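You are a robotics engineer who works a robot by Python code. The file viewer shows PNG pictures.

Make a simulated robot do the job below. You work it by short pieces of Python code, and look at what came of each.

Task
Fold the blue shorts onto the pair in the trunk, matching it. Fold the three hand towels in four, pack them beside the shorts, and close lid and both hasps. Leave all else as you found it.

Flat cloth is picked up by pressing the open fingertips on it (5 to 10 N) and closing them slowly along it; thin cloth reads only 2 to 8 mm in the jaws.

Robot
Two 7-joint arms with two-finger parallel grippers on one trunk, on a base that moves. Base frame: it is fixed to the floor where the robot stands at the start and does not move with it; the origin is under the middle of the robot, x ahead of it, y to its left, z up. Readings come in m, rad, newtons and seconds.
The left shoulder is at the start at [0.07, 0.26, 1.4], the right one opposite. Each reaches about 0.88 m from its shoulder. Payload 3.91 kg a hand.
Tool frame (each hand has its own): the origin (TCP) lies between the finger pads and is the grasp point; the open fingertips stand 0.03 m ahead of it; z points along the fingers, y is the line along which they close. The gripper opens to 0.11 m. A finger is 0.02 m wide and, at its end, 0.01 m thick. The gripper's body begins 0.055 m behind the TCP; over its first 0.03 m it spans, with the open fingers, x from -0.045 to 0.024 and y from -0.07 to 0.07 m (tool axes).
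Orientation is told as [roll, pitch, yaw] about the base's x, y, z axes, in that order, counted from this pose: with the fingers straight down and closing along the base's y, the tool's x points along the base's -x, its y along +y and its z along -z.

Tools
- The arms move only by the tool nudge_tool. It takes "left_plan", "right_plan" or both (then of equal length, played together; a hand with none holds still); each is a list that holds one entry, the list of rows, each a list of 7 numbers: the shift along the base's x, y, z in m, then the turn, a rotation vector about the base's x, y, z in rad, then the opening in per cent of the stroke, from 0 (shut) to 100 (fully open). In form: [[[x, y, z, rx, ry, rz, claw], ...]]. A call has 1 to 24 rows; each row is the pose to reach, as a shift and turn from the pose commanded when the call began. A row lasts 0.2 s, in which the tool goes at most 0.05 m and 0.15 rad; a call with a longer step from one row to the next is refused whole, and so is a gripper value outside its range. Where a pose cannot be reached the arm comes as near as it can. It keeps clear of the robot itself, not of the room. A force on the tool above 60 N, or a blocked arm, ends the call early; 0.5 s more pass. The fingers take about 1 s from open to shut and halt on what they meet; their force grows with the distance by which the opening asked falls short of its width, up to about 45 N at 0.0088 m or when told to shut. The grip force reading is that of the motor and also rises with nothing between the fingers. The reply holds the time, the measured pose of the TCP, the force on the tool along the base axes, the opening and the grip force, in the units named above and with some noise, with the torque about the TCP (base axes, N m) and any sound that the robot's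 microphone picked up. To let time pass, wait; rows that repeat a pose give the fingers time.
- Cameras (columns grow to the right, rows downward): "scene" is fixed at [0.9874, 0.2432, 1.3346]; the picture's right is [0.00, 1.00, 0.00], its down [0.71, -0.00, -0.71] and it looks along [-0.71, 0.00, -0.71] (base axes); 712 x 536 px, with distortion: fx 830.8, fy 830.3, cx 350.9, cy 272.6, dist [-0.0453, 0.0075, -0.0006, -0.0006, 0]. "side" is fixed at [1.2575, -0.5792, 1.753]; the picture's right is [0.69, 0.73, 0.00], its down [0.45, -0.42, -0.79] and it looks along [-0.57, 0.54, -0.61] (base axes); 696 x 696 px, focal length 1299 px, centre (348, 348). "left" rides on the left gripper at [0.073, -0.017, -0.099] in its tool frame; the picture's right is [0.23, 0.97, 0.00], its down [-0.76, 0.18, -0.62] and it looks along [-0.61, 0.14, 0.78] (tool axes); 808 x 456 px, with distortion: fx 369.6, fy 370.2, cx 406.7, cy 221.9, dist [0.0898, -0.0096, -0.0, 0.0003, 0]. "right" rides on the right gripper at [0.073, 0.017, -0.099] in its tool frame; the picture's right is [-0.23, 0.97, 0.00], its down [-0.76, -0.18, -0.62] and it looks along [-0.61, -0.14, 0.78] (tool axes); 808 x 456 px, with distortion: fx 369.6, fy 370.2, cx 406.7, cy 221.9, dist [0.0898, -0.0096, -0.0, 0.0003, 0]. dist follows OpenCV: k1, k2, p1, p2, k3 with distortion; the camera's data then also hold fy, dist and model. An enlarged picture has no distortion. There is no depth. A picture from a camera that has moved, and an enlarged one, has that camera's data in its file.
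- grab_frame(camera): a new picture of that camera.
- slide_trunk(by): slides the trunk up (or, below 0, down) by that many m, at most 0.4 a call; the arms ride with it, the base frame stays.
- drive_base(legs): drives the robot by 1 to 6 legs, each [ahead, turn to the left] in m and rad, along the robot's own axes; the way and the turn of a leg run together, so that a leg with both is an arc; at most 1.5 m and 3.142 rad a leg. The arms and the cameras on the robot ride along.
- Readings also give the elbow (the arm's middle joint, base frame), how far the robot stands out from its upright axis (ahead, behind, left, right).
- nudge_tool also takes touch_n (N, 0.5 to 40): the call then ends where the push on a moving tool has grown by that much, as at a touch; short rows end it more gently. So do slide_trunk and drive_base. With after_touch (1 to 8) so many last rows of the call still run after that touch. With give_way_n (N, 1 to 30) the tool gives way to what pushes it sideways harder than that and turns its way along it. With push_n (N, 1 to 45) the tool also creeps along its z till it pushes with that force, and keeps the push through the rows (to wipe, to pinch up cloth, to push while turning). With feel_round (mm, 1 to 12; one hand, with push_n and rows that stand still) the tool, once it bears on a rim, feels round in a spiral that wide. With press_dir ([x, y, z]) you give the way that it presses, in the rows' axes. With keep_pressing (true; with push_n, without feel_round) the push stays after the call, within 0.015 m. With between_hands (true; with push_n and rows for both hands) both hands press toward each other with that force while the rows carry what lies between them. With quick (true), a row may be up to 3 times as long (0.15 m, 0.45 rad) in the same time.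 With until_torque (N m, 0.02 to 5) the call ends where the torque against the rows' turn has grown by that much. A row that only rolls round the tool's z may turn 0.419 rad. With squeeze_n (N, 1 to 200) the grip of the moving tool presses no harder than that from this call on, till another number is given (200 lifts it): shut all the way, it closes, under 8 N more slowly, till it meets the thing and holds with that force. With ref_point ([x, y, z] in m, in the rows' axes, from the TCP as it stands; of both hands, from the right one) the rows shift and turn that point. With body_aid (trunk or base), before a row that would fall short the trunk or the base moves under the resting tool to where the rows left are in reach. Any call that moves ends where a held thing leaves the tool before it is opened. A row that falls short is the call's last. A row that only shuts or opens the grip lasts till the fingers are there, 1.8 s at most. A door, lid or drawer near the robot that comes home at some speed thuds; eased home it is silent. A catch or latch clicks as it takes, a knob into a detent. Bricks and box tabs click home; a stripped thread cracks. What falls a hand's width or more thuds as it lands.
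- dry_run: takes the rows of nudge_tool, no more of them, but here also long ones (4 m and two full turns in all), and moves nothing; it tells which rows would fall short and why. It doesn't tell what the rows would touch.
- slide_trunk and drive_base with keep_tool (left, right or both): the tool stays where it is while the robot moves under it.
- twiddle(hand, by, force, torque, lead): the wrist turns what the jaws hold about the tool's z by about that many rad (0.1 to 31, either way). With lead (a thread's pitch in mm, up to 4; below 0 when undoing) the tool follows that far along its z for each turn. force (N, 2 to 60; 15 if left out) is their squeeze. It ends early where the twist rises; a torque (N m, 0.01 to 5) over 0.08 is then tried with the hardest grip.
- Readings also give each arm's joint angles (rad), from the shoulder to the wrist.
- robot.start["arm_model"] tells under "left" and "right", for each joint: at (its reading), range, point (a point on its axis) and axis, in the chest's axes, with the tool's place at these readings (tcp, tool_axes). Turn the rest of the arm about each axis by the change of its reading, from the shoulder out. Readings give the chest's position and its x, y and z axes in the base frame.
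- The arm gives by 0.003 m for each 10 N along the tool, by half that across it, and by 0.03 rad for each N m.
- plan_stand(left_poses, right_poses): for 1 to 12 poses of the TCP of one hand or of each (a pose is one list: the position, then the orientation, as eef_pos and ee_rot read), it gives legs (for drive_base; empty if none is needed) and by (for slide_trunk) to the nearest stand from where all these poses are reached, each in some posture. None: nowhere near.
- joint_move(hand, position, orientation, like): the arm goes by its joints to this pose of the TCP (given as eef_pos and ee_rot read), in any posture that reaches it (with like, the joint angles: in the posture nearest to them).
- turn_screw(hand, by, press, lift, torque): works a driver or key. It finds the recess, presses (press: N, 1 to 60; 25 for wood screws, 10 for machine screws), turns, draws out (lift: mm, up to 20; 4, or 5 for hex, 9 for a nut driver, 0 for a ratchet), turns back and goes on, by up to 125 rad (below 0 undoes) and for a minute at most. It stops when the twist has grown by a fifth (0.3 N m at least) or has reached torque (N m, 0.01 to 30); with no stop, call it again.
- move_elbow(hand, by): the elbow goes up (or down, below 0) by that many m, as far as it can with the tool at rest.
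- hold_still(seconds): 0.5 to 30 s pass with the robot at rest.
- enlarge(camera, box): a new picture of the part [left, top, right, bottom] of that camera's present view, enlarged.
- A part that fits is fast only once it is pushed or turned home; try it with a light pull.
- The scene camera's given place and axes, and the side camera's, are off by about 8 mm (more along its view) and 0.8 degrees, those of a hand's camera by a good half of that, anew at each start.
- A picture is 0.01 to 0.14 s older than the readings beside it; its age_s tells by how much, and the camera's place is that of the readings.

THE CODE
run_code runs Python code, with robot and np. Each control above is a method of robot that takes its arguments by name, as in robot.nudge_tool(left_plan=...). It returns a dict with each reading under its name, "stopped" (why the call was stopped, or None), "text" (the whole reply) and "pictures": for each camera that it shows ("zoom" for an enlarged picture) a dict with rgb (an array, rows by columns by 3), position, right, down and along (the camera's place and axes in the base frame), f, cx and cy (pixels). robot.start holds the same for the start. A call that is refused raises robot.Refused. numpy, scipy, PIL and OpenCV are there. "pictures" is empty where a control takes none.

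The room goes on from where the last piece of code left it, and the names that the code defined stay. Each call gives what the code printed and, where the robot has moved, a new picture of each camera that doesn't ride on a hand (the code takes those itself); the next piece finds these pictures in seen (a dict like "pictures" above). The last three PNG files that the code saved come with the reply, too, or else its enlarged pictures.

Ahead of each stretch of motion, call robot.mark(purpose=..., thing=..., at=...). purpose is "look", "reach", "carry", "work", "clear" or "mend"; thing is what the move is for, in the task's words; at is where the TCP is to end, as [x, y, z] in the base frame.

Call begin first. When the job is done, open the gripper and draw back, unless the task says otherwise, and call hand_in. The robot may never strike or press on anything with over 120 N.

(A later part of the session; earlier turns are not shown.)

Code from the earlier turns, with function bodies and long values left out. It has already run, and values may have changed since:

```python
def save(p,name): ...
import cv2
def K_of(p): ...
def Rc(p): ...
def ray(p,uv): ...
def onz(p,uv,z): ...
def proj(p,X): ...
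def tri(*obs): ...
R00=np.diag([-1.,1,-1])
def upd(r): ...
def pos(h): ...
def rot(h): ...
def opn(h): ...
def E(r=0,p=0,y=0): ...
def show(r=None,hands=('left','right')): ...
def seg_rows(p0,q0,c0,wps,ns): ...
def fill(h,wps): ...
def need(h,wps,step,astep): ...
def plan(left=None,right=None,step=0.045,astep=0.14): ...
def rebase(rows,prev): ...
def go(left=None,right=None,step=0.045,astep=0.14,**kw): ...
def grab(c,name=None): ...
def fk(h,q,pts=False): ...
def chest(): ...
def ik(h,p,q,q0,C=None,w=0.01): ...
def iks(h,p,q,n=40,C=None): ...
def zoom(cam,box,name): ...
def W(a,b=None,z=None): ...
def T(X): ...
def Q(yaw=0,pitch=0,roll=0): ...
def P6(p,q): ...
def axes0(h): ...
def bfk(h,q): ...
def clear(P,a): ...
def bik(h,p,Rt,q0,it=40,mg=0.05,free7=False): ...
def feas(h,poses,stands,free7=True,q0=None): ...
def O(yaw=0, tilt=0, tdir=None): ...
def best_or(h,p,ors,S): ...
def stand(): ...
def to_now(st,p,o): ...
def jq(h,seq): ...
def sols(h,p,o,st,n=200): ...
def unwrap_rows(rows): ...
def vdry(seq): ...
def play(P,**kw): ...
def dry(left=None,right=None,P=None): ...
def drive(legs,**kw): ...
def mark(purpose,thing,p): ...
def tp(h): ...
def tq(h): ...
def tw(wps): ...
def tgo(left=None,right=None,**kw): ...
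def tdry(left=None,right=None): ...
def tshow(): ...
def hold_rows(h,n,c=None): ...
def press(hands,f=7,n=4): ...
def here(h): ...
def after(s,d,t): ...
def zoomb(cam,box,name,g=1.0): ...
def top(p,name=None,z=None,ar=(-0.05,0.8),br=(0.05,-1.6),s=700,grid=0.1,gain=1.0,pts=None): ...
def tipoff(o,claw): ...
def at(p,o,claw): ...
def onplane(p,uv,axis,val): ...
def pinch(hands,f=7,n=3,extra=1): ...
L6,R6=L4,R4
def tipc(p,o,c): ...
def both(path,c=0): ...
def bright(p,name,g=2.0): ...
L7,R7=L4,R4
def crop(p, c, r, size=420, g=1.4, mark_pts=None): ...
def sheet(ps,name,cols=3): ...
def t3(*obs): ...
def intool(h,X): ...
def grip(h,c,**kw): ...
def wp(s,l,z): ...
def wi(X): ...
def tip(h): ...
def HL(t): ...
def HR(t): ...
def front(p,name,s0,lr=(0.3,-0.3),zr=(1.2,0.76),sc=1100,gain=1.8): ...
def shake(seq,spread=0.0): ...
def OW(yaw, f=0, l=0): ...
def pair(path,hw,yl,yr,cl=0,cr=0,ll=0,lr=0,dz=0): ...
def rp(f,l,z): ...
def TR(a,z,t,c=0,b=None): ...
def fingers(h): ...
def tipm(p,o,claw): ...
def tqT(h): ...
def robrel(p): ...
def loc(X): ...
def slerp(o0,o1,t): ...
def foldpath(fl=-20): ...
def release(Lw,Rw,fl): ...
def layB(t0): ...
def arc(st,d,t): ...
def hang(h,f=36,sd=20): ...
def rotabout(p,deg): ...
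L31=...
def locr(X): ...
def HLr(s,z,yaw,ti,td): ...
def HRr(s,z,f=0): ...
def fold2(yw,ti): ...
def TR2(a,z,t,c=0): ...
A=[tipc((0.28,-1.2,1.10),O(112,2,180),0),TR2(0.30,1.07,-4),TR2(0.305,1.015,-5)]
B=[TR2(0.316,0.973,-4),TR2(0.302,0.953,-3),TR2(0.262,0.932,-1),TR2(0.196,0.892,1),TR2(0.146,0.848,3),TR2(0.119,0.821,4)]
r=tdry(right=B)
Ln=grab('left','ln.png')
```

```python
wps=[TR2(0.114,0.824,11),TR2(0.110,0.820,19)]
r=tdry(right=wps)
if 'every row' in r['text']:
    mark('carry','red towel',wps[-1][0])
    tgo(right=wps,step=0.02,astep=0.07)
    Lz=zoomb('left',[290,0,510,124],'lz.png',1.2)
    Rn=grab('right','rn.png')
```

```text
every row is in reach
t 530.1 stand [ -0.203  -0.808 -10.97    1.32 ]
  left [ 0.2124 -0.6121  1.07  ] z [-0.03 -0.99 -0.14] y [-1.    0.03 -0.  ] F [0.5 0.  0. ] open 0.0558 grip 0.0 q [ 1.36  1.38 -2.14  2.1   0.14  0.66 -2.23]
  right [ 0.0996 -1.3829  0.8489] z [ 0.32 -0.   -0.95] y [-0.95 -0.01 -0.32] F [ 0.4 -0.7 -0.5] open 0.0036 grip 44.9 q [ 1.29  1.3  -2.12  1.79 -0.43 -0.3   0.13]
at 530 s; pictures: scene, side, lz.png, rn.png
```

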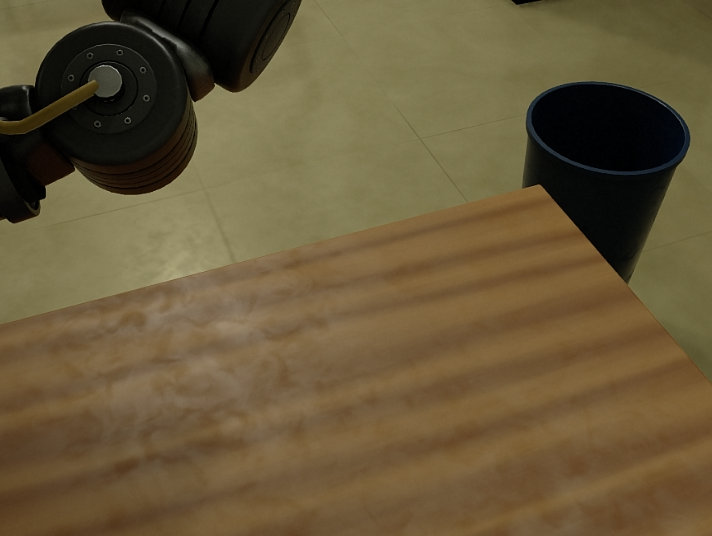

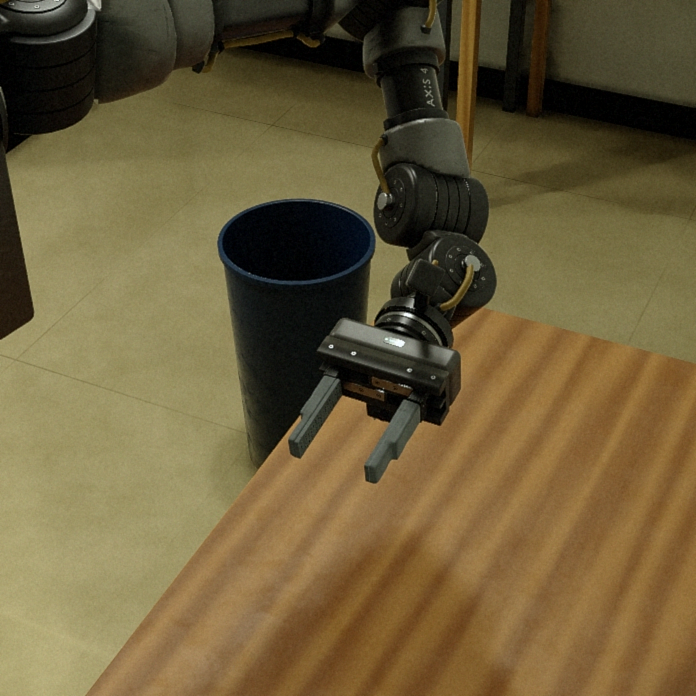

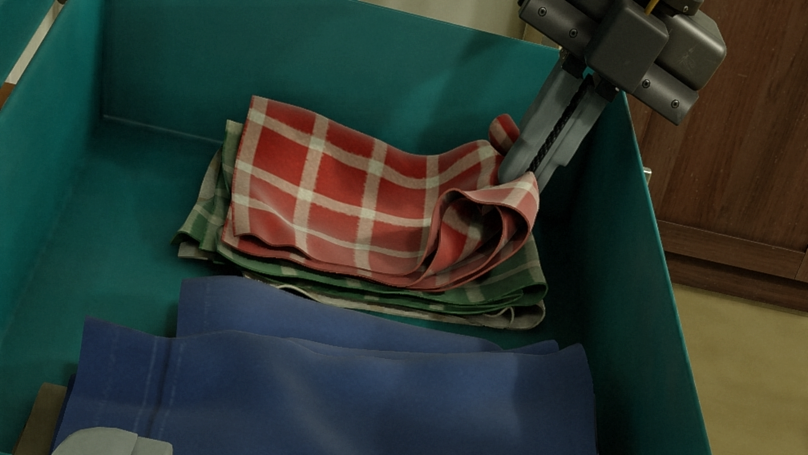

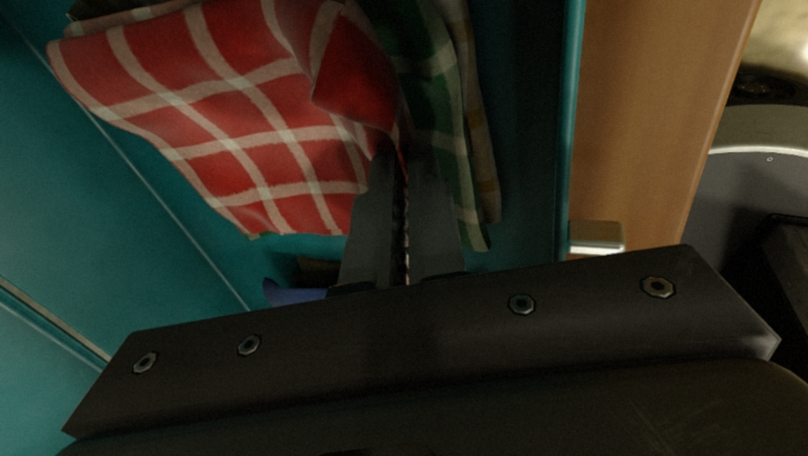

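```python
wps=[TR2(0.110,0.820,19,16),TR2(0.107,0.835,17,20),TR2(0.100,0.875,14,24),TR2(0.100,0.93,10,30)]
r=tdry(right=wps)
if 'every row' in r['text']:
    mark('clear','red towel',wps[-1][0])
    tgo(right=wps,step=0.02,astep=0.07)
    Lz=zoomb('left',[290,0,510,124],'lz.png',1.2)
    Rn=grab('right','rn.png')
```

```text
every row is in reach
t 532.4 stand [ -0.203  -0.807 -10.976   1.32 ]
  left [ 0.2131 -0.6119  1.0697] z [-0.03 -0.99 -0.14] y [-1.    0.03 -0.  ] F [ 0.7 -0.3 -0.1] open 0.0558 grip 0.1 q [ 1.36  1.39 -2.14  2.1   0.14  0.66 -2.23]
  right [ 0.0949 -1.3823  0.9596] z [ 0.18 -0.   -0.98] y [-0.98  0.   -0.18] F [ 0.3 -0.6 -0.5] open 0.0335 grip 0.1 q [ 1.64  1.38 -2.05  1.96 -1.02 -0.2   0.33]
at 532 s; pictures: scene, side, lz.png, rn.png
```

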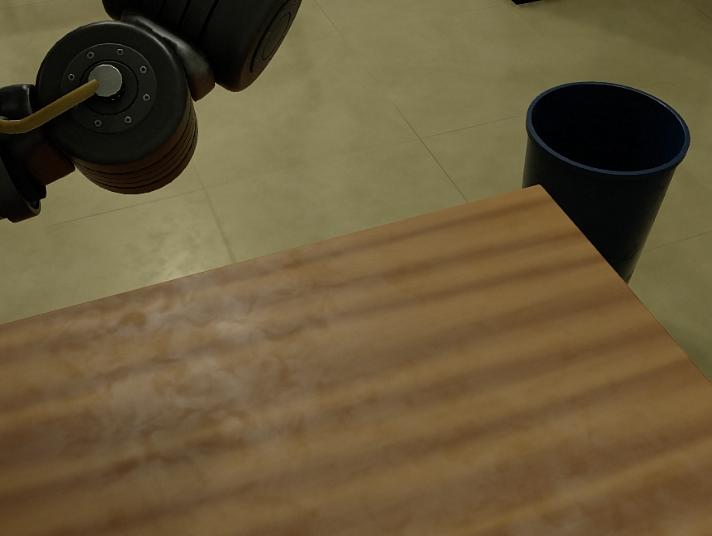

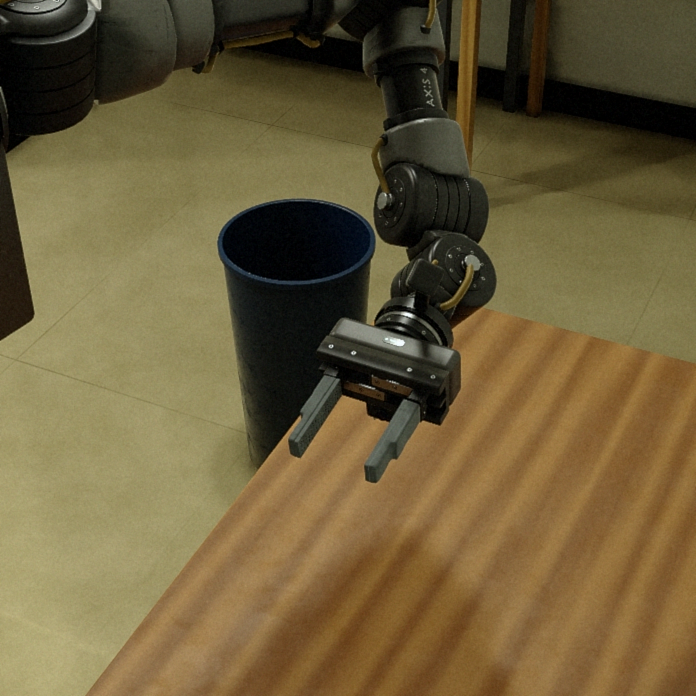

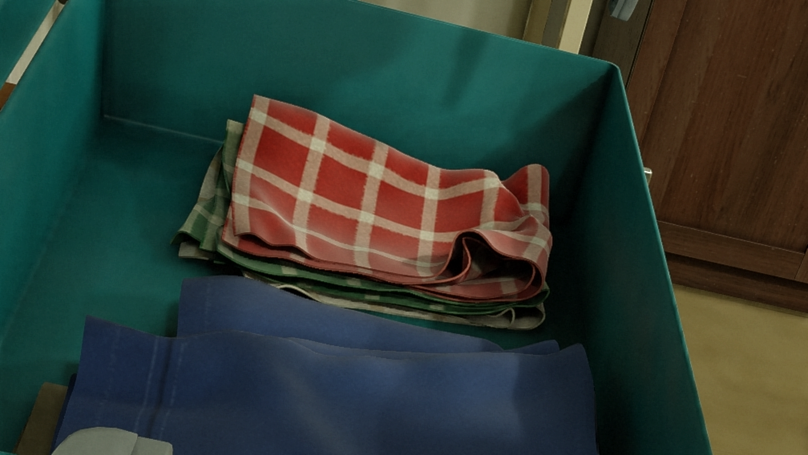

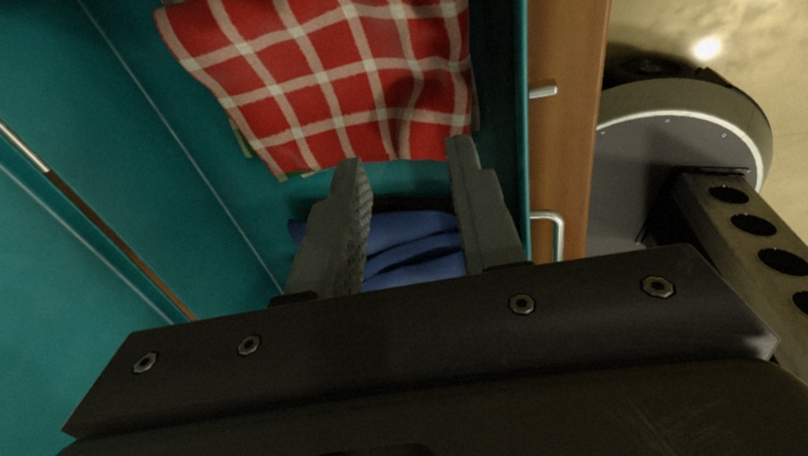

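```python
Lz2=zoomb('left',[340,15,450,90],'lz.png',1.6)
Rz=zoomb('right',[130,0,520,220],'rz.png',1.5)
R60=Rn;L60=Lz2
_=top(Rn,'tp.png',z=0.80,ar=(0.02,0.40),br=(-1.2,-1.52),s=2000,grid=0.05,gain=1.5)
```

```text
at 532 s; pictures: lz.png, rz.png, tp.png
```

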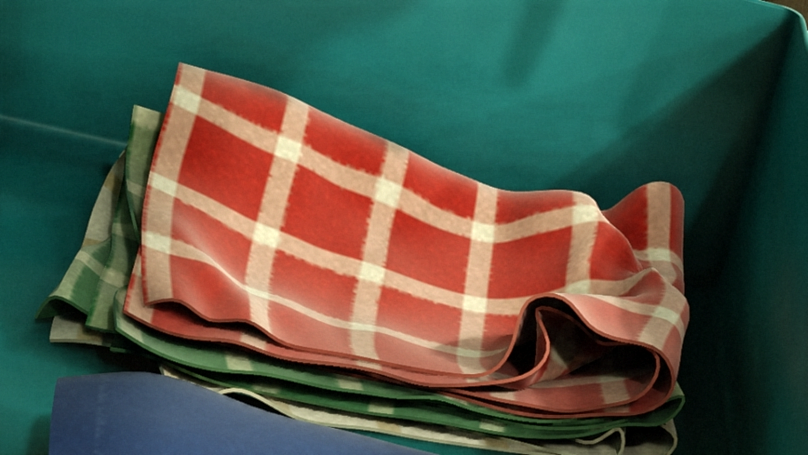

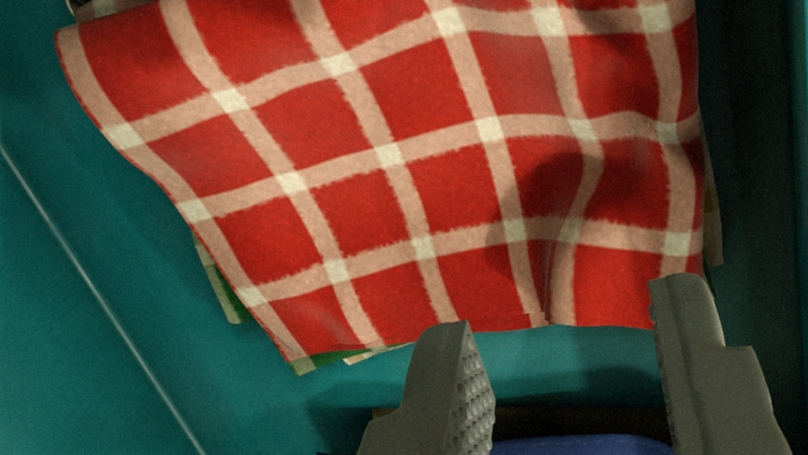

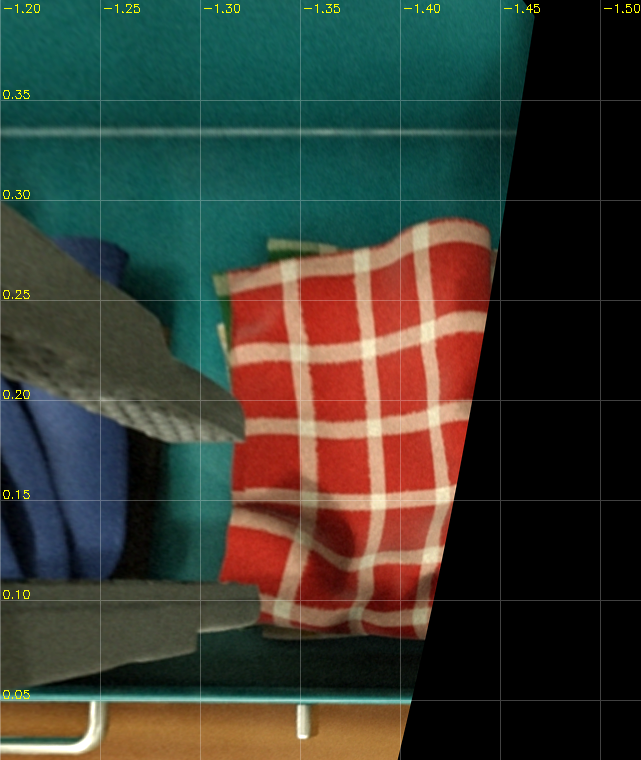

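```python
print('crest edge');t3((Lz2,(548,296)),(Rz,(556,324)))
print('far corner');t3((Lz2,(148,303)),(Rz,(292,362)))
print('cross a');t3((Lz2,(476,304)),(Rz,(489,129)))
print('cross b');t3((Lz2,(372,272)),(Rz,(388,154)))
print('cross c');t3((Lz2,(670,315)),(Rz,(676,243)))
print('cross d');t3((Lz2,(266,235)),(Rz,(290,183)))
for uv in [(548,296),(520,320),(505,360),(480,375),(600,333),(660,350),(672,380),(650,410),(560,412)]:
    print(uv,onplane(Lz2,np.array(uv,float),1,-1.32).round(3))
```

```text
crest edge
[ 0.1381 -1.3229  0.8131] [0.0023, 0.0023]
far corner
[ 0.2695 -1.306   0.7879] [0.0016, 0.0016]
cross a
[ 0.1552 -1.3829  0.7783] [0.0016, 0.0016]
cross b
[ 0.1943 -1.382   0.7815] [0.0011, 0.0011]
cross c
[ 0.0923 -1.3439  0.807 ] [0.0026, 0.0026]
cross d
[ 0.2339 -1.38    0.7868] [0.0009, 0.0009]
(548, 296) [ 0.136 -1.32   0.814]
(520, 320) [ 0.144 -1.32   0.803]
(505, 360) [ 0.145 -1.32   0.788]
(480, 375) [ 0.152 -1.32   0.781]
(600, 333) [ 0.116 -1.32   0.805]
(660, 350) [ 0.094 -1.32   0.804]
(672, 380) [ 0.087 -1.32   0.795]
(650, 410) [ 0.091 -1.32   0.782]
(560, 412) [ 0.122 -1.32   0.774]
at 532 s; pictures: none, as the robot has not moved
```

```python
def TS(a,z,t=15,c=0,b=-1.337): return tipc((a,b,z),O(90,t,180),c)
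wps=[TS(0.135,0.87,6,8,-1.348),TS(0.145,0.828,15)]
wps2=[TS(0.137,0.809),TS(0.124,0.796),TS(0.111,0.788),TS(0.108,0.786)]
wps3=[TS(0.107,0.80),TS(0.108,0.85,10),TS(0.108,0.90,5)]
r=tdry(right=wps+wps2+wps3)
if 'every row' in r['text']:
    mark('reach','red towel',wps[-1][0])
    tgo(right=wps,step=0.03,astep=0.1)
    mark('work','red towel',wps2[-1][0])
    tgo(right=wps2,step=0.008,astep=0.1)
    Lz=zoomb('left',[340,15,450,90],'lz.png',1.6)
```

```text
every row is in reach
t 534.0 stand [ -0.202  -0.807 -10.981   1.32 ]
  left [ 0.2134 -0.6118  1.0695] z [-0.03 -0.99 -0.14] y [-1.    0.03 -0.  ] F [ 0.5 -0.1 -0.2] open 0.0558 grip 0.0 q [ 1.36  1.39 -2.14  2.1   0.14  0.66 -2.23]
  right [ 0.1528 -1.3375  0.8569] z [-0.26  0.01 -0.96] y [-0.96 -0.    0.26] F [ 0.2 -0.7 -1. ] open 0.0 grip 0.1 q [ 1.4   0.8  -2.1   1.38 -1.15  0.12  0.4 ]
t 536.1 stand [ -0.202  -0.807 -10.97    1.321]
  left [ 0.2132 -0.6119  1.0695] z [-0.02 -0.99 -0.14] y [-1.    0.02 -0.  ] F [ 0.9 -0.   0. ] open 0.0558 grip 0.0 q [ 1.36  1.38 -2.14  2.1   0.14  0.66 -2.23]
  right [ 0.1161 -1.3374  0.8151] z [-0.26 -0.   -0.97] y [-0.97  0.    0.26] F [ 0.1 -0.5 -0.5] open 0.0 grip 0.0 q [ 1.32  0.84 -2.13  1.42 -1.05  0.03  0.42]
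at 536 s; pictures: scene, side, lz.png
```

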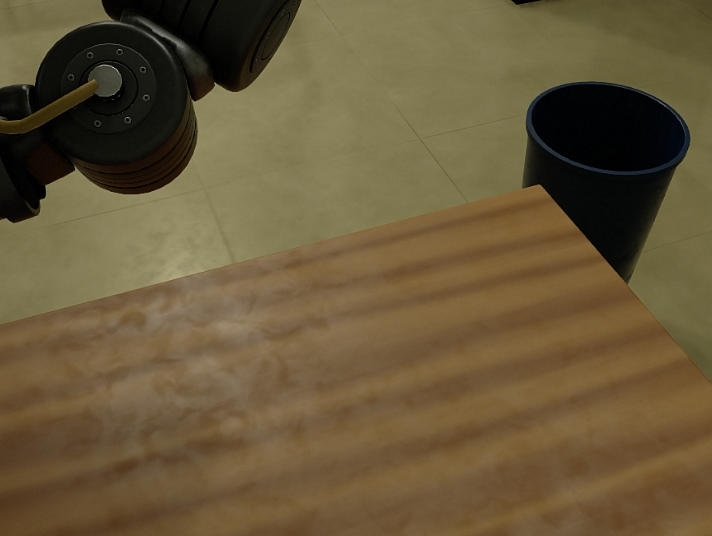

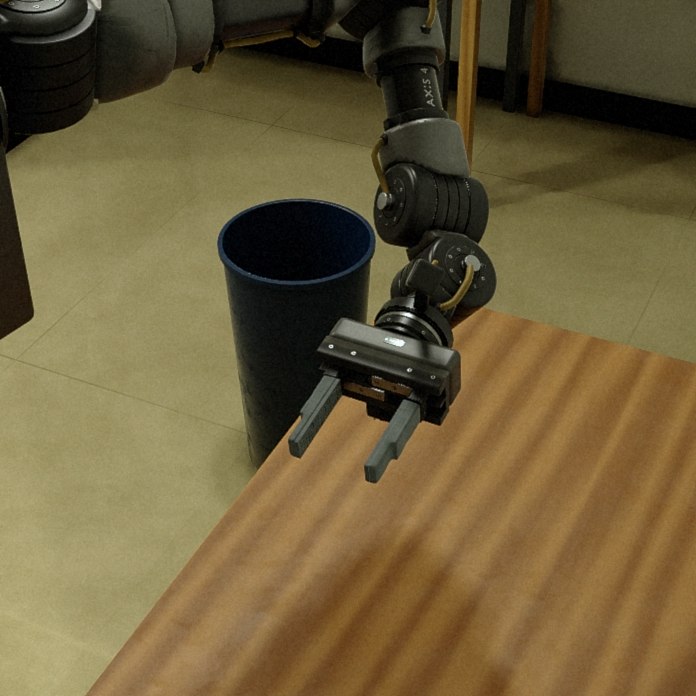

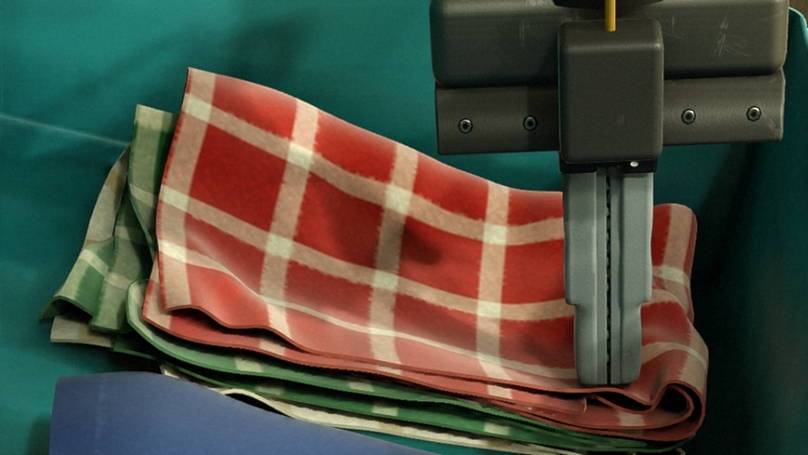

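```python
for n in ['L31','L41','L43','L44','R6','R7','L6','R9','R27','R45']:
    p=globals()[n];print(n,T(np.array(p['position'])).round(2),p['rgb'].shape,[proj(p,W(np.array(x))).round(0) for x in [(0.5,-1.06,1.19),(0.5,-1.37,1.19),(0.04,-1.055,0.848),(0.04,-1.37,0.848)]])
save(L31,'a.png');save(R6,'b.png');save(R7,'c.png')
```

```text
L31 [ 0.29 -0.31  1.31] (456, 808, 3) [array([803., 149.]), array([752., 187.]), array([453.,  89.]), array([498., 131.])]
L41 [-0.1  -0.3   1.16] (456, 808, 3) [array([ 494., -209.]), array([ 579., -172.]), array([601., 127.]), array([658.,  93.])]
L43 [-0.1  -0.3   1.16] (456, 808, 3) [array([ 495., -213.]), array([ 581., -176.]), array([602., 126.]), array([660.,  92.])]
L44 [ 0.23 -0.53  1.16] (456, 808, 3) [array([  44., -443.]), array([ 204., -340.]), array([482., 130.]), array([464.,  48.])]
R6 [ 0.06 -1.15  1.27] (456, 808, 3) [array([214., 347.]), array([-170.,   97.]), array([ 759., -101.]), array([-10000., -10000.])]
R7 [ 0.21 -1.24  1.15] (456, 808, 3) [array([-10000., -10000.]), array([-10000., -10000.]), array([410., 396.]), array([844., 267.])]
L6 [ 0.19 -0.98  1.29] (456, 808, 3) [array([-146.,    0.]), array([-10000., -10000.]), array([ 872., -207.]), array([-10000., -10000.])]
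R9 [ 0.02 -1.18  1.19] (456, 808, 3) [array([-10000., -10000.]), array([-10000., -10000.]), array([375., 278.]), array([793., 493.])]
R27 [ 0.16 -1.11  1.19] (456, 808, 3) [array([-10000., -10000.]), array([-10000., -10000.]), array([348., 441.]), array([-10000., -10000.])]
R45 [ 0.09 -1.46  0.95] (456, 808, 3) [array([-10000., -10000.]), array([-10000., -10000.]), array([599., 522.]), array([655., 208.])]
at 536 s; pictures: a.png, b.png, c.png
```

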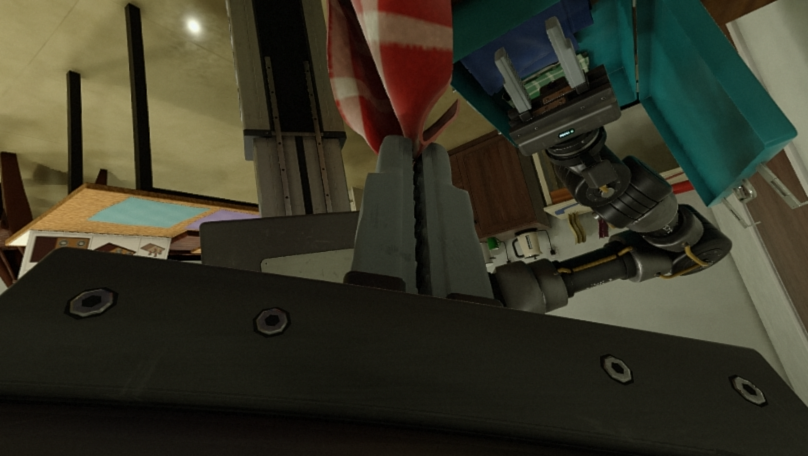

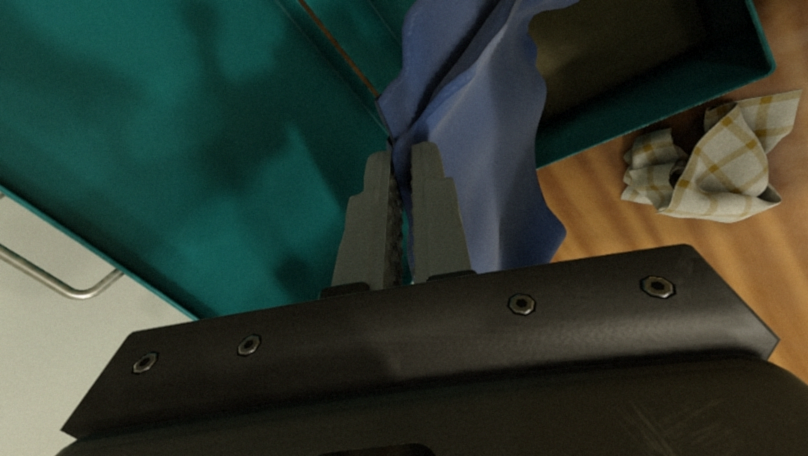

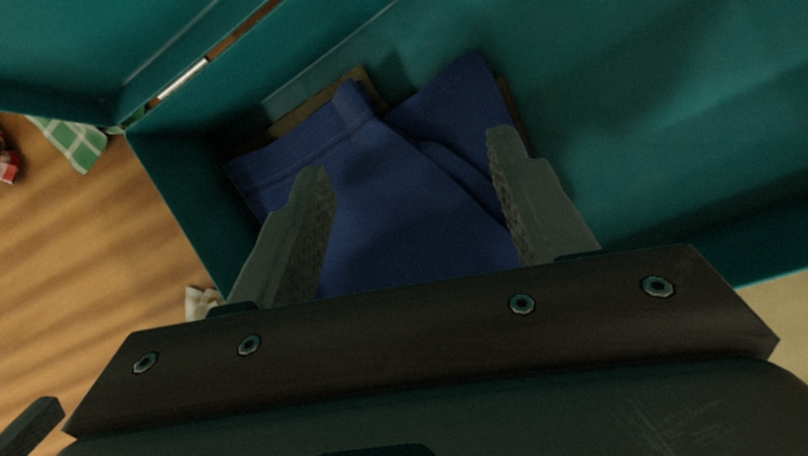

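```python
c1=crop(L31,(0.5,-1.2,1.19),0.16,size=800,g=1.6)
c2=crop(R6,(0.5,-1.2,1.19),0.2,size=800,g=1.4)
im=np.rot90(L31['rgb'][110:250,660:808],2);save(dict(rgb=np.clip(cv2.resize(np.ascontiguousarray(im),None,fx=6,fy=6,interpolation=cv2.INTER_CUBIC)*1.6,0,255).astype(np.uint8)),'a.png')
save(c2,'b.png')
# which other stored pictures see the lid's top?
for n,p in list(globals().items()):
    if isinstance(p,dict) and 'rgb' in p and 'position' in p and 'along' in p:
        try:
            uv=proj(p,W(np.array([(0.5,-1.06,1.2),(0.5,-1.21,1.2),(0.5,-1.37,1.2)])))
            h,w=p['rgb'].shape[:2]
            ok=[(0<u<w and 0<v<h*0.75) for u,v in uv]
            if any(ok): print(n,T(np.array(p['position'])).round(2),uv.round(0).tolist())
        except Exception as e: pass
```

```text
c1 [ 0.29 -0.31  1.31] [[374.0, 307.0], [428.0, 405.0], [470.0, 481.0]]
c2 [ 0.06 -1.15  1.27] [[164.0, 232.0], [428.0, 394.0], [688.0, 553.0]]
R6 [ 0.06 -1.15  1.27] [[207.0, 356.0], [57.0, 259.0], [-192.0, 103.0]]
L31 [ 0.29 -0.31  1.31] [[806.0, 155.0], [776.0, 176.0], [754.0, 192.0]]
at 536 s; pictures: a.png, b.png
```

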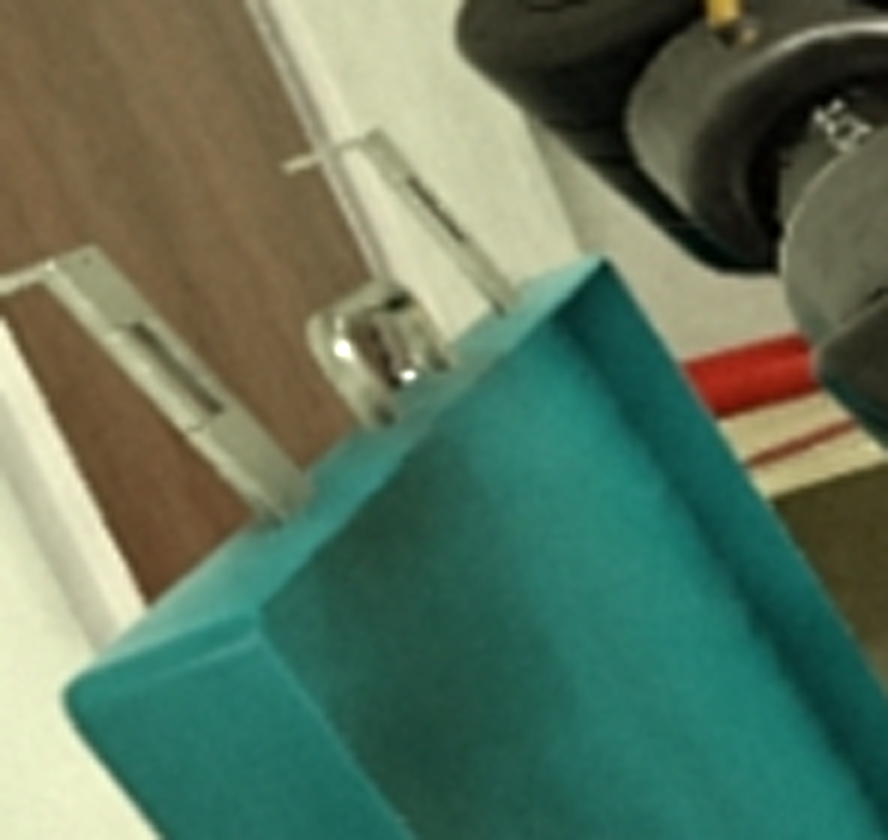

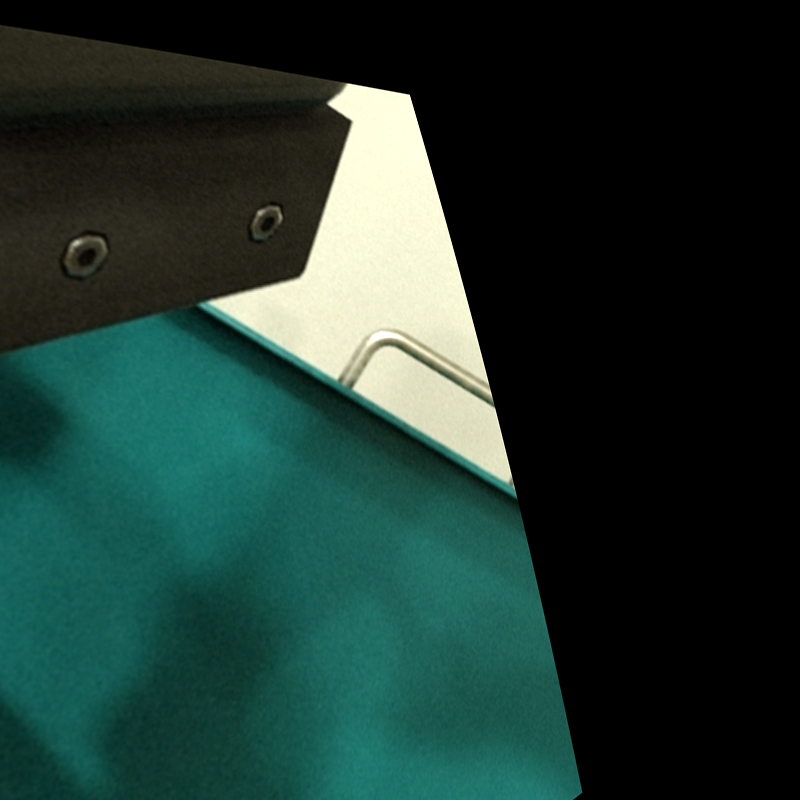

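```python
def l31(x,y): return (807.5-(x+0.5)/6+0.0,249.5-(y+0.5)/6+0.0)
print('bail corner');t3((L31,l31(322,335)),(R6,(80,295)))
for nm,xy,b in [('hasp L root',(280,500),-1.055),('hasp L bend',(65,262),-1.055),('hasp R root',(505,305),-1.37),('hasp R bend',(372,135),-1.37),('hasp R tab',(288,168),-1.37),('lid corner in L',(258,612),-0.937),('lid corner out L',(68,692),-0.937),('lid corner in R',(605,258),-1.49),('bail corner L',(322,335),-1.16),('bail root L',(380,420),-1.16)]:
    print(nm,onplane(L31,np.array(l31(*xy)),1,b).round(3))
Rn=grab('right','rn.png')
Lz=zoomb('left',[150,0,370,124],'lz.png',1.5)
```

```text
bail corner
[ 0.4599 -1.1747  1.2211] [0.0026, 0.0026]
hasp L root [ 0.455 -1.055  1.2  ]
hasp L bend [ 0.47  -1.055  1.265]
hasp R root [ 0.453 -1.37   1.2  ]
hasp R bend [ 0.467 -1.37   1.267]
hasp R tab [ 0.489 -1.37   1.261]
lid corner in L [ 0.438 -0.937  1.196]
lid corner out L [ 0.465 -0.937  1.191]
lid corner in R [ 0.438 -1.49   1.196]
bail corner L [ 0.457 -1.16   1.225]
bail root L [ 0.454 -1.16   1.198]
at 536 s; pictures: rn.png, lz.png
```

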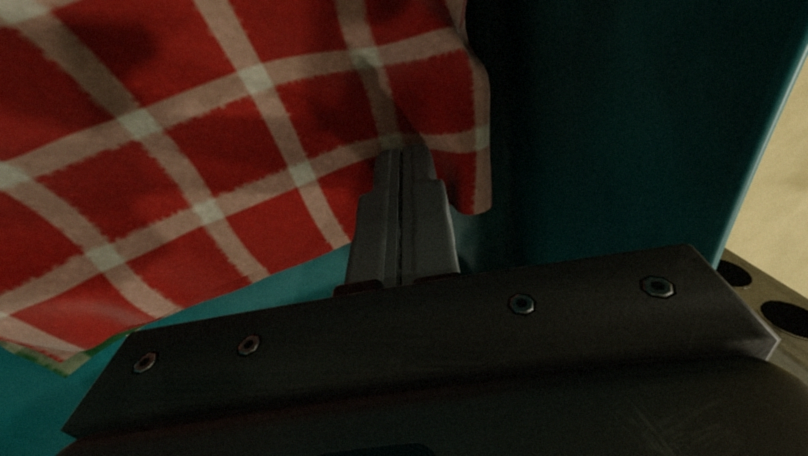

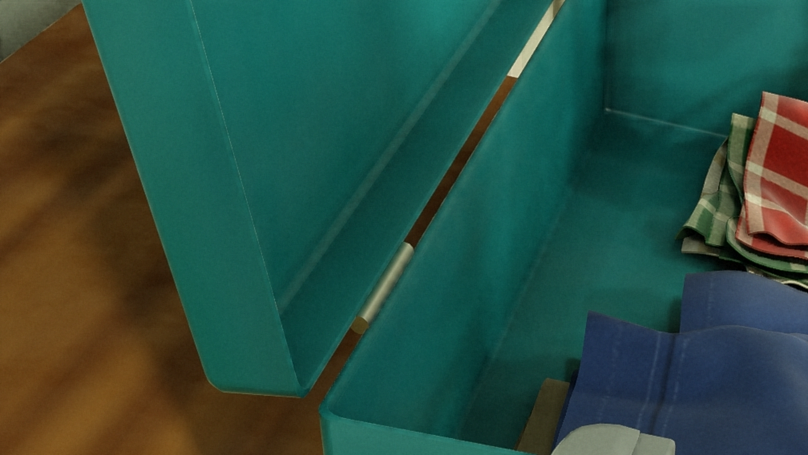

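```python
t3((Lz,(514,76)),(R60,(47,169)))
t3((Lz,(360,327)),(R7,(160,96)))
t3((Lz,(407,247)),(R7,(206,61)))
HG=np.array([0.383,0.87]);BAR=np.array([0.459,1.223]);bB=-1.212
def barat(dth):
    v=BAR-HG;c,s=np.cos(np.radians(dth)),np.sin(np.radians(dth))
    return HG+np.array([c*v[0]-s*v[1],s*v[0]+c*v[1]])
def HB(dth,t,c,back=0.0,dep=0.014,yaw=90):
    q=barat(dth);o=O(yaw,t,0);z=(o.as_matrix()@R00)[:,2]
    return tipc(np.array([q[0],bB,q[1]])+z*(dep-back),o,c)
for t0,t1 in [(25,60),(35,70),(45,80)]:
    lead=[TS(0.107,0.80),TS(0.108,0.90,5),tipc((0.2,-1.27,1.15),O(90,t0*0.6,0),25),HB(0,t0,35,0.12),HB(0,t0,35)]
    r=tdry(right=lead+[HB(d,t0+(t1-t0)*d/100,10) for d in range(10,101,10)])
print(barat(100))
```

```text
[ 0.4121 -1.3606  0.8319] [0.0133, 0.0133]
[ 0.3838 -0.9952  0.8667] [0.0001, 0.0001]
[ 0.3815 -1.0541  0.869 ] [0.0011, 0.0011]
right hand would fall short: row 17, 18, 19, 20, 21, 22, 23, 24 (row 17: joint 3, 4 at its end (1 is at the shoulder); short by 0.044 m and 0.052 rad; another posture of the arm reaches the last pose; with body_aid the robot looks for a place from which the rows are in reach)
right hand would fall short: row 16, 17, 18, 19, 20, 21, 22, 23, 24 (row 16: joint 4 at its end (1 is at the shoulder); short by 0.009 m and 0.017 rad; another posture of the arm reaches the last pose; with body_aid the robot looks for a place from which the rows are in reach)
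right hand would fall short: row 16, 17, 18, 19, 20, 21, 22, 23, 24 (row 16: joint 4 at its end (1 is at the shoulder); short by 0.062 m and 0.07 rad; another posture of the arm reaches the last pose; with body_aid the robot looks for a place from which the rows are in reach)
[0.0222 0.8835]
at 536 s; pictures: scene, side
```

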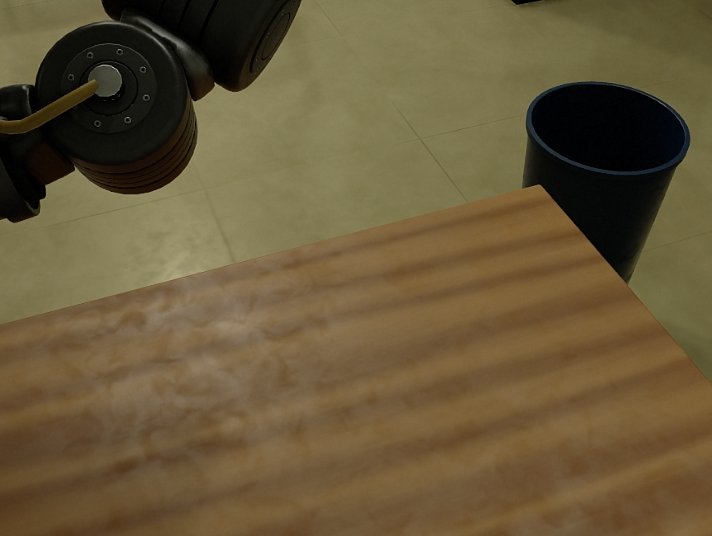

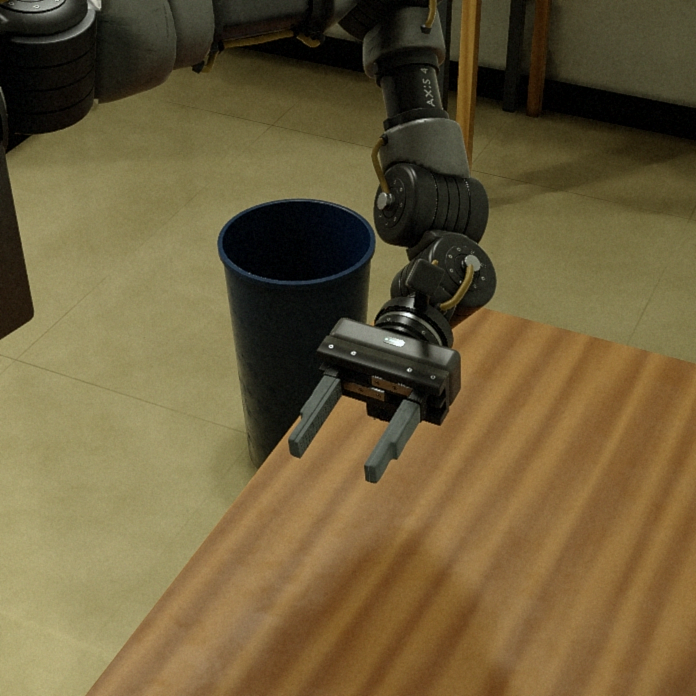

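```python
st0=stand()
print(robot.start['text'][:1500])
for dz in (0.15,0.2,0.25):
  for t0,t1 in [(25,55),(35,70)]:
    st=st0+np.array([0,0,0,dz])
    seq=[TS(0.108,0.786+dz),tipc((0.2,-1.27,1.17),O(90,t0*0.6,0),25),HB(0,t0,35,0.12),HB(0,t0,35)]+[HB(d,t0+(t1-t0)*d/100,10) for d in range(10,101,10)]
    print(dz,t0,t1,end=' ');r=vdry([(st,{'right':w}) for w in seq])
```

```text
clock: 0.0
left_eef_pos: [0.4364, 0.4583, 0.9463]
left_ee_rot: [0.0, 0.002, 0.0]
left_ft_force: [0.0, 0.0, 0.0]
left_ft_torque: [0.0, 0.0, 0.0]
left_opening: 0.1102
left_finger_force: 0.0
left_joint angles: [1.031, 1.065, -1.452, 1.641, -1.225, -0.276, 2.084]
left_elbow: [0.252, 0.576, 1.295]
right_eef_pos: [0.3866, 0.0141, 0.9313]
right_ee_rot: [-0.002, 0.0, 0.0]
right_ft_force: [0.0, 0.0, 0.0]
right_ft_torque: [0.0, 0.0, 0.0]
right_opening: 0.1102
right_finger_force: 0.0
right_joint angles: [0.202, -0.129, -0.763, 1.7, 0.129, -1.937, 0.649]
right_elbow: [0.167, -0.19, 1.04]
trunk travel left (down, up): [-0.91, 0.03]
robot x, y, heading: [-0.0033, 0.0003, 0.002]
stands out: [0.5, 0.28, 0.65, 0.32]
chest position: [0.0002, 0.0003, 1.4003]
chest axes: [[1.0, 0.0, -0.0001], [0.0, 1.0, -0.0002], [0.0001, 0.0002, 1.0]]
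0.15 25 55 every row is in reach
0.15 35 70 every row is in reach
0.2 25 55 every row is in reach
0.2 35 70 every row is in reach
0.25 25 55 every row is in reach
0.25 35 70 every row is in reach
at 536 s; pictures: scene, side
```

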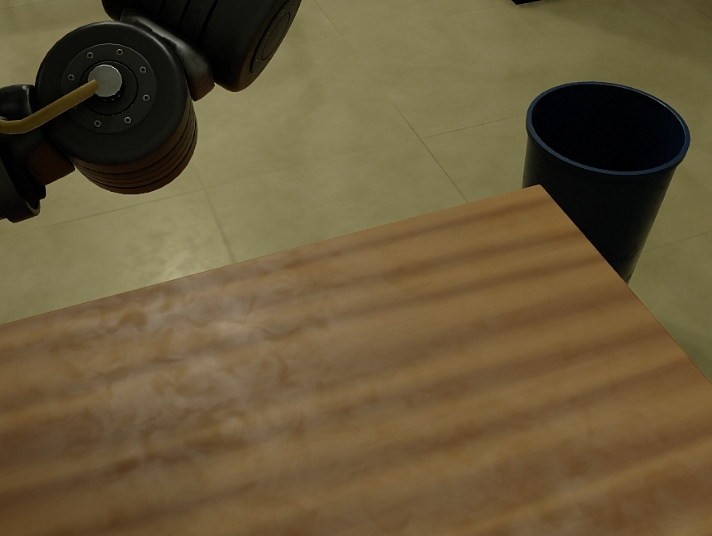

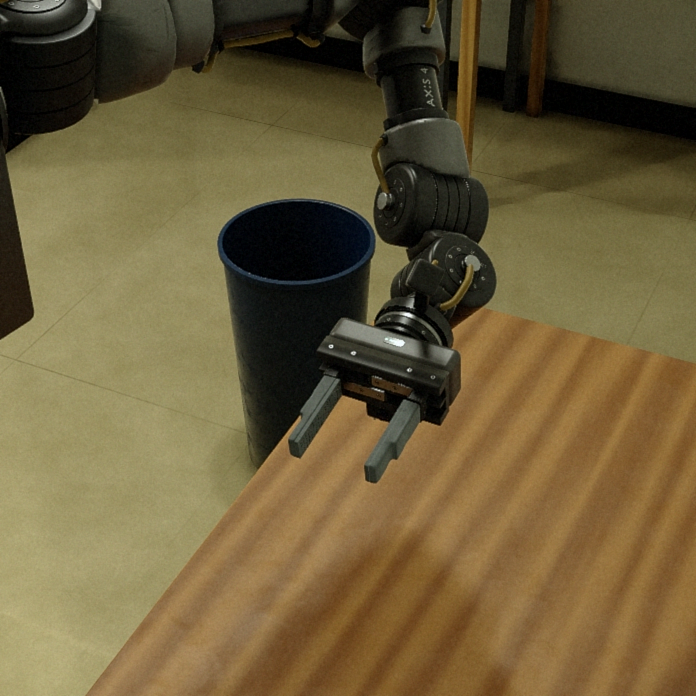

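```python
for bk in (0,0.08):
  for t0,t1 in [(20,50),(30,60),(35,75),(45,75)]:
    st=arc(st0,-bk,0)+np.array([0,0,0,0.10])
    seq=[TS(0.108-bk,0.886),tipc((0.2,-1.27,1.17),O(90,t0*0.6,0),25),HB(0,t0,35,0.12),HB(0,t0,35)]+[HB(d,t0+(t1-t0)*d/100,10) for d in range(10,101,10)]
    print(bk,t0,t1,end=' ');r=vdry([(st,{'right':w}) for w in seq])
print([ (j['range']) for j in robot.start['arm_model']['right']['joints']] if 'joints' in robot.start['arm_model']['right'] else robot.start['arm_model']['right'])
```

```text
0 20 50 right hand would fall short: row 9, 10, 11, 12 (row 9: joint 4 at its end (1 is at the shoulder); short by 0.007 m and 0.0 rad; another posture of the arm reaches the last pose; with body_aid the robot looks for a place from which the rows are in reach)
0 30 60 right hand would fall short: row 9, 10, 11, 12 (row 9: joint 3, 4 at its end (1 is at the shoulder); short by 0.027 m and 0.017 rad; another posture of the arm reaches the last pose; with body_aid the robot looks for a place from which the rows are in reach)
0 35 75 right hand would fall short: row 9, 10, 11 (row 9: joint 3, 4 at its end (1 is at the shoulder); short by 0.039 m and 0.035 rad; another posture of the arm reaches the last pose; with body_aid the robot looks for a place from which the rows are in reach)
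0 45 75 right hand would fall short: row 9, 10 (row 9: joint 4 at its end (1 is at the shoulder); short by 0.042 m and 0.035 rad; another posture of the arm reaches the last pose; with body_aid the robot looks for a place from which the rows are in reach)
0.08 20 50 every row is in reach
0.08 30 60 every row is in reach
0.08 35 75 every row is in reach
0.08 45 75 every row is in reach
{'at': [0.20281, -0.12915, -0.76253, 1.69995, 0.12985, -1.93819, 0.64909], 'range': [[-1.15192, 2.96706], [-0.40143, 2.56563], [-2.56563, 2.56563], [0.03491, 2.51327], [-1.46608, 1.46608], [-2.00713, 2.00713], [-3.00197, 3.00197]], 'point': [[0.0698, -0.1881, 0.0], [0.0698, -0.2605, 0.0], [0.0925, -0.2459, -0.1102], [0.1668, -0.1905, -0.3603], [0.3286, -0.03, -0.3066], [0.3863, 0.0138, -0.2788], [0.3863, 0.0137, -0.3338]], 'axis': [[0.0, -1.0, -0.0002], [-0.9795, 0.0001, -0.2015], [0.1998, 0.129, -0.9713], [0.6954, -0.717, 0.0478], [0.287, 0.2161, -0.9332], [0.6042, -0.7968, 0.0013], [0.0009, -0.001, -1.0]], 'slides': [False, False, False, False, False, False, False], 'tcp': [0.3864, 0.0136, -0.4688], 'tool_axes': [[-1.0, 0.0002, -0.0009], [0.0002, 1.0, -0.001], [0.0009, -0.001, -1.0]]}
at 536 s; pictures: scene, side
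```

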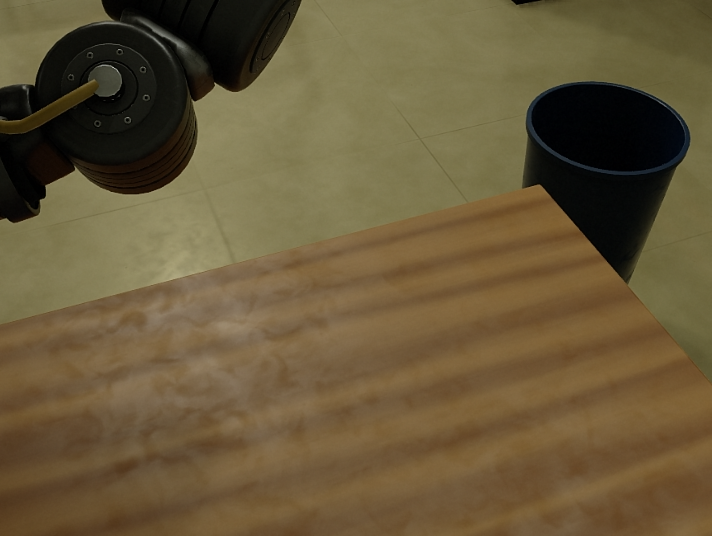

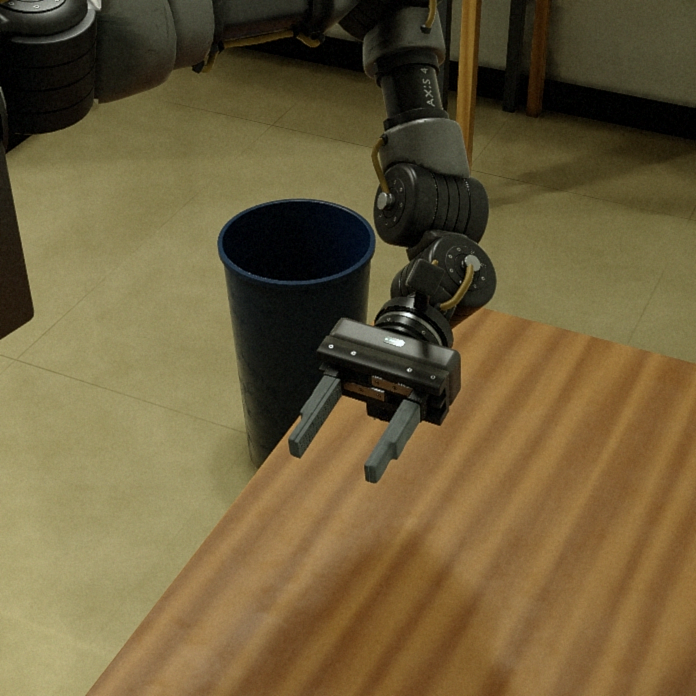

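```python
print(T(onz(Ln,np.array([605.,212]),0.0)),T(onz(Ln,np.array([700.,226]),0.0)))
mark('clear','red towel',tp('right')+[0,0,0.10])
r=upd(robot.slide_trunk(by=0.10));tshow()
Lz=zoomb('left',[250,20,530,178],'lz.png',1.5)
Rn=grab('right','rn.png')
print(r['text'][-400:])
```

```text
[-1.0961 -1.9418  0.    ] [-1.6523 -1.9611  0.    ]
t 538.1 stand [ -0.202  -0.807 -10.97    1.42 ]
  left [ 0.2136 -0.6116  1.1689] z [-0.03 -0.99 -0.14] y [-1.    0.03 -0.  ] F [ 0.7 -0.4  0.1] open 0.0558 grip 0.2 q [ 1.37  1.38 -2.16  2.1   0.14  0.66 -2.23]
  right [ 0.1166 -1.3373  0.9143] z [-0.26 -0.   -0.97] y [-0.97  0.    0.26] F [ 0.1 -0.6 -0.8] open 0.0 grip 0.0 q [ 1.32  0.83 -2.14  1.43 -1.04  0.04  0.43]
opening: 0.0
right_finger_force: 0.0
right_joint angles: [1.325, 0.834, -2.143, 1.426, -1.038, 0.04, 0.429]
right_elbow: [0.794, -0.832, 1.336]
trunk travel left (down, up): [-0.93, 0.01]
robot x, y, heading: [0.376, -0.3741, 0.179]
stands out: [0.54, 0.28, 0.7, 0.6]
chest position: [0.3758, -0.3757, 1.4195]
chest axes: [[0.9841, 0.1776, -0.0006], [-0.1776, 0.9841, -0.0001], [0.0006, 0.0002, 1.0]]
at 538 s; pictures: scene, side, lz.png, rn.png
```

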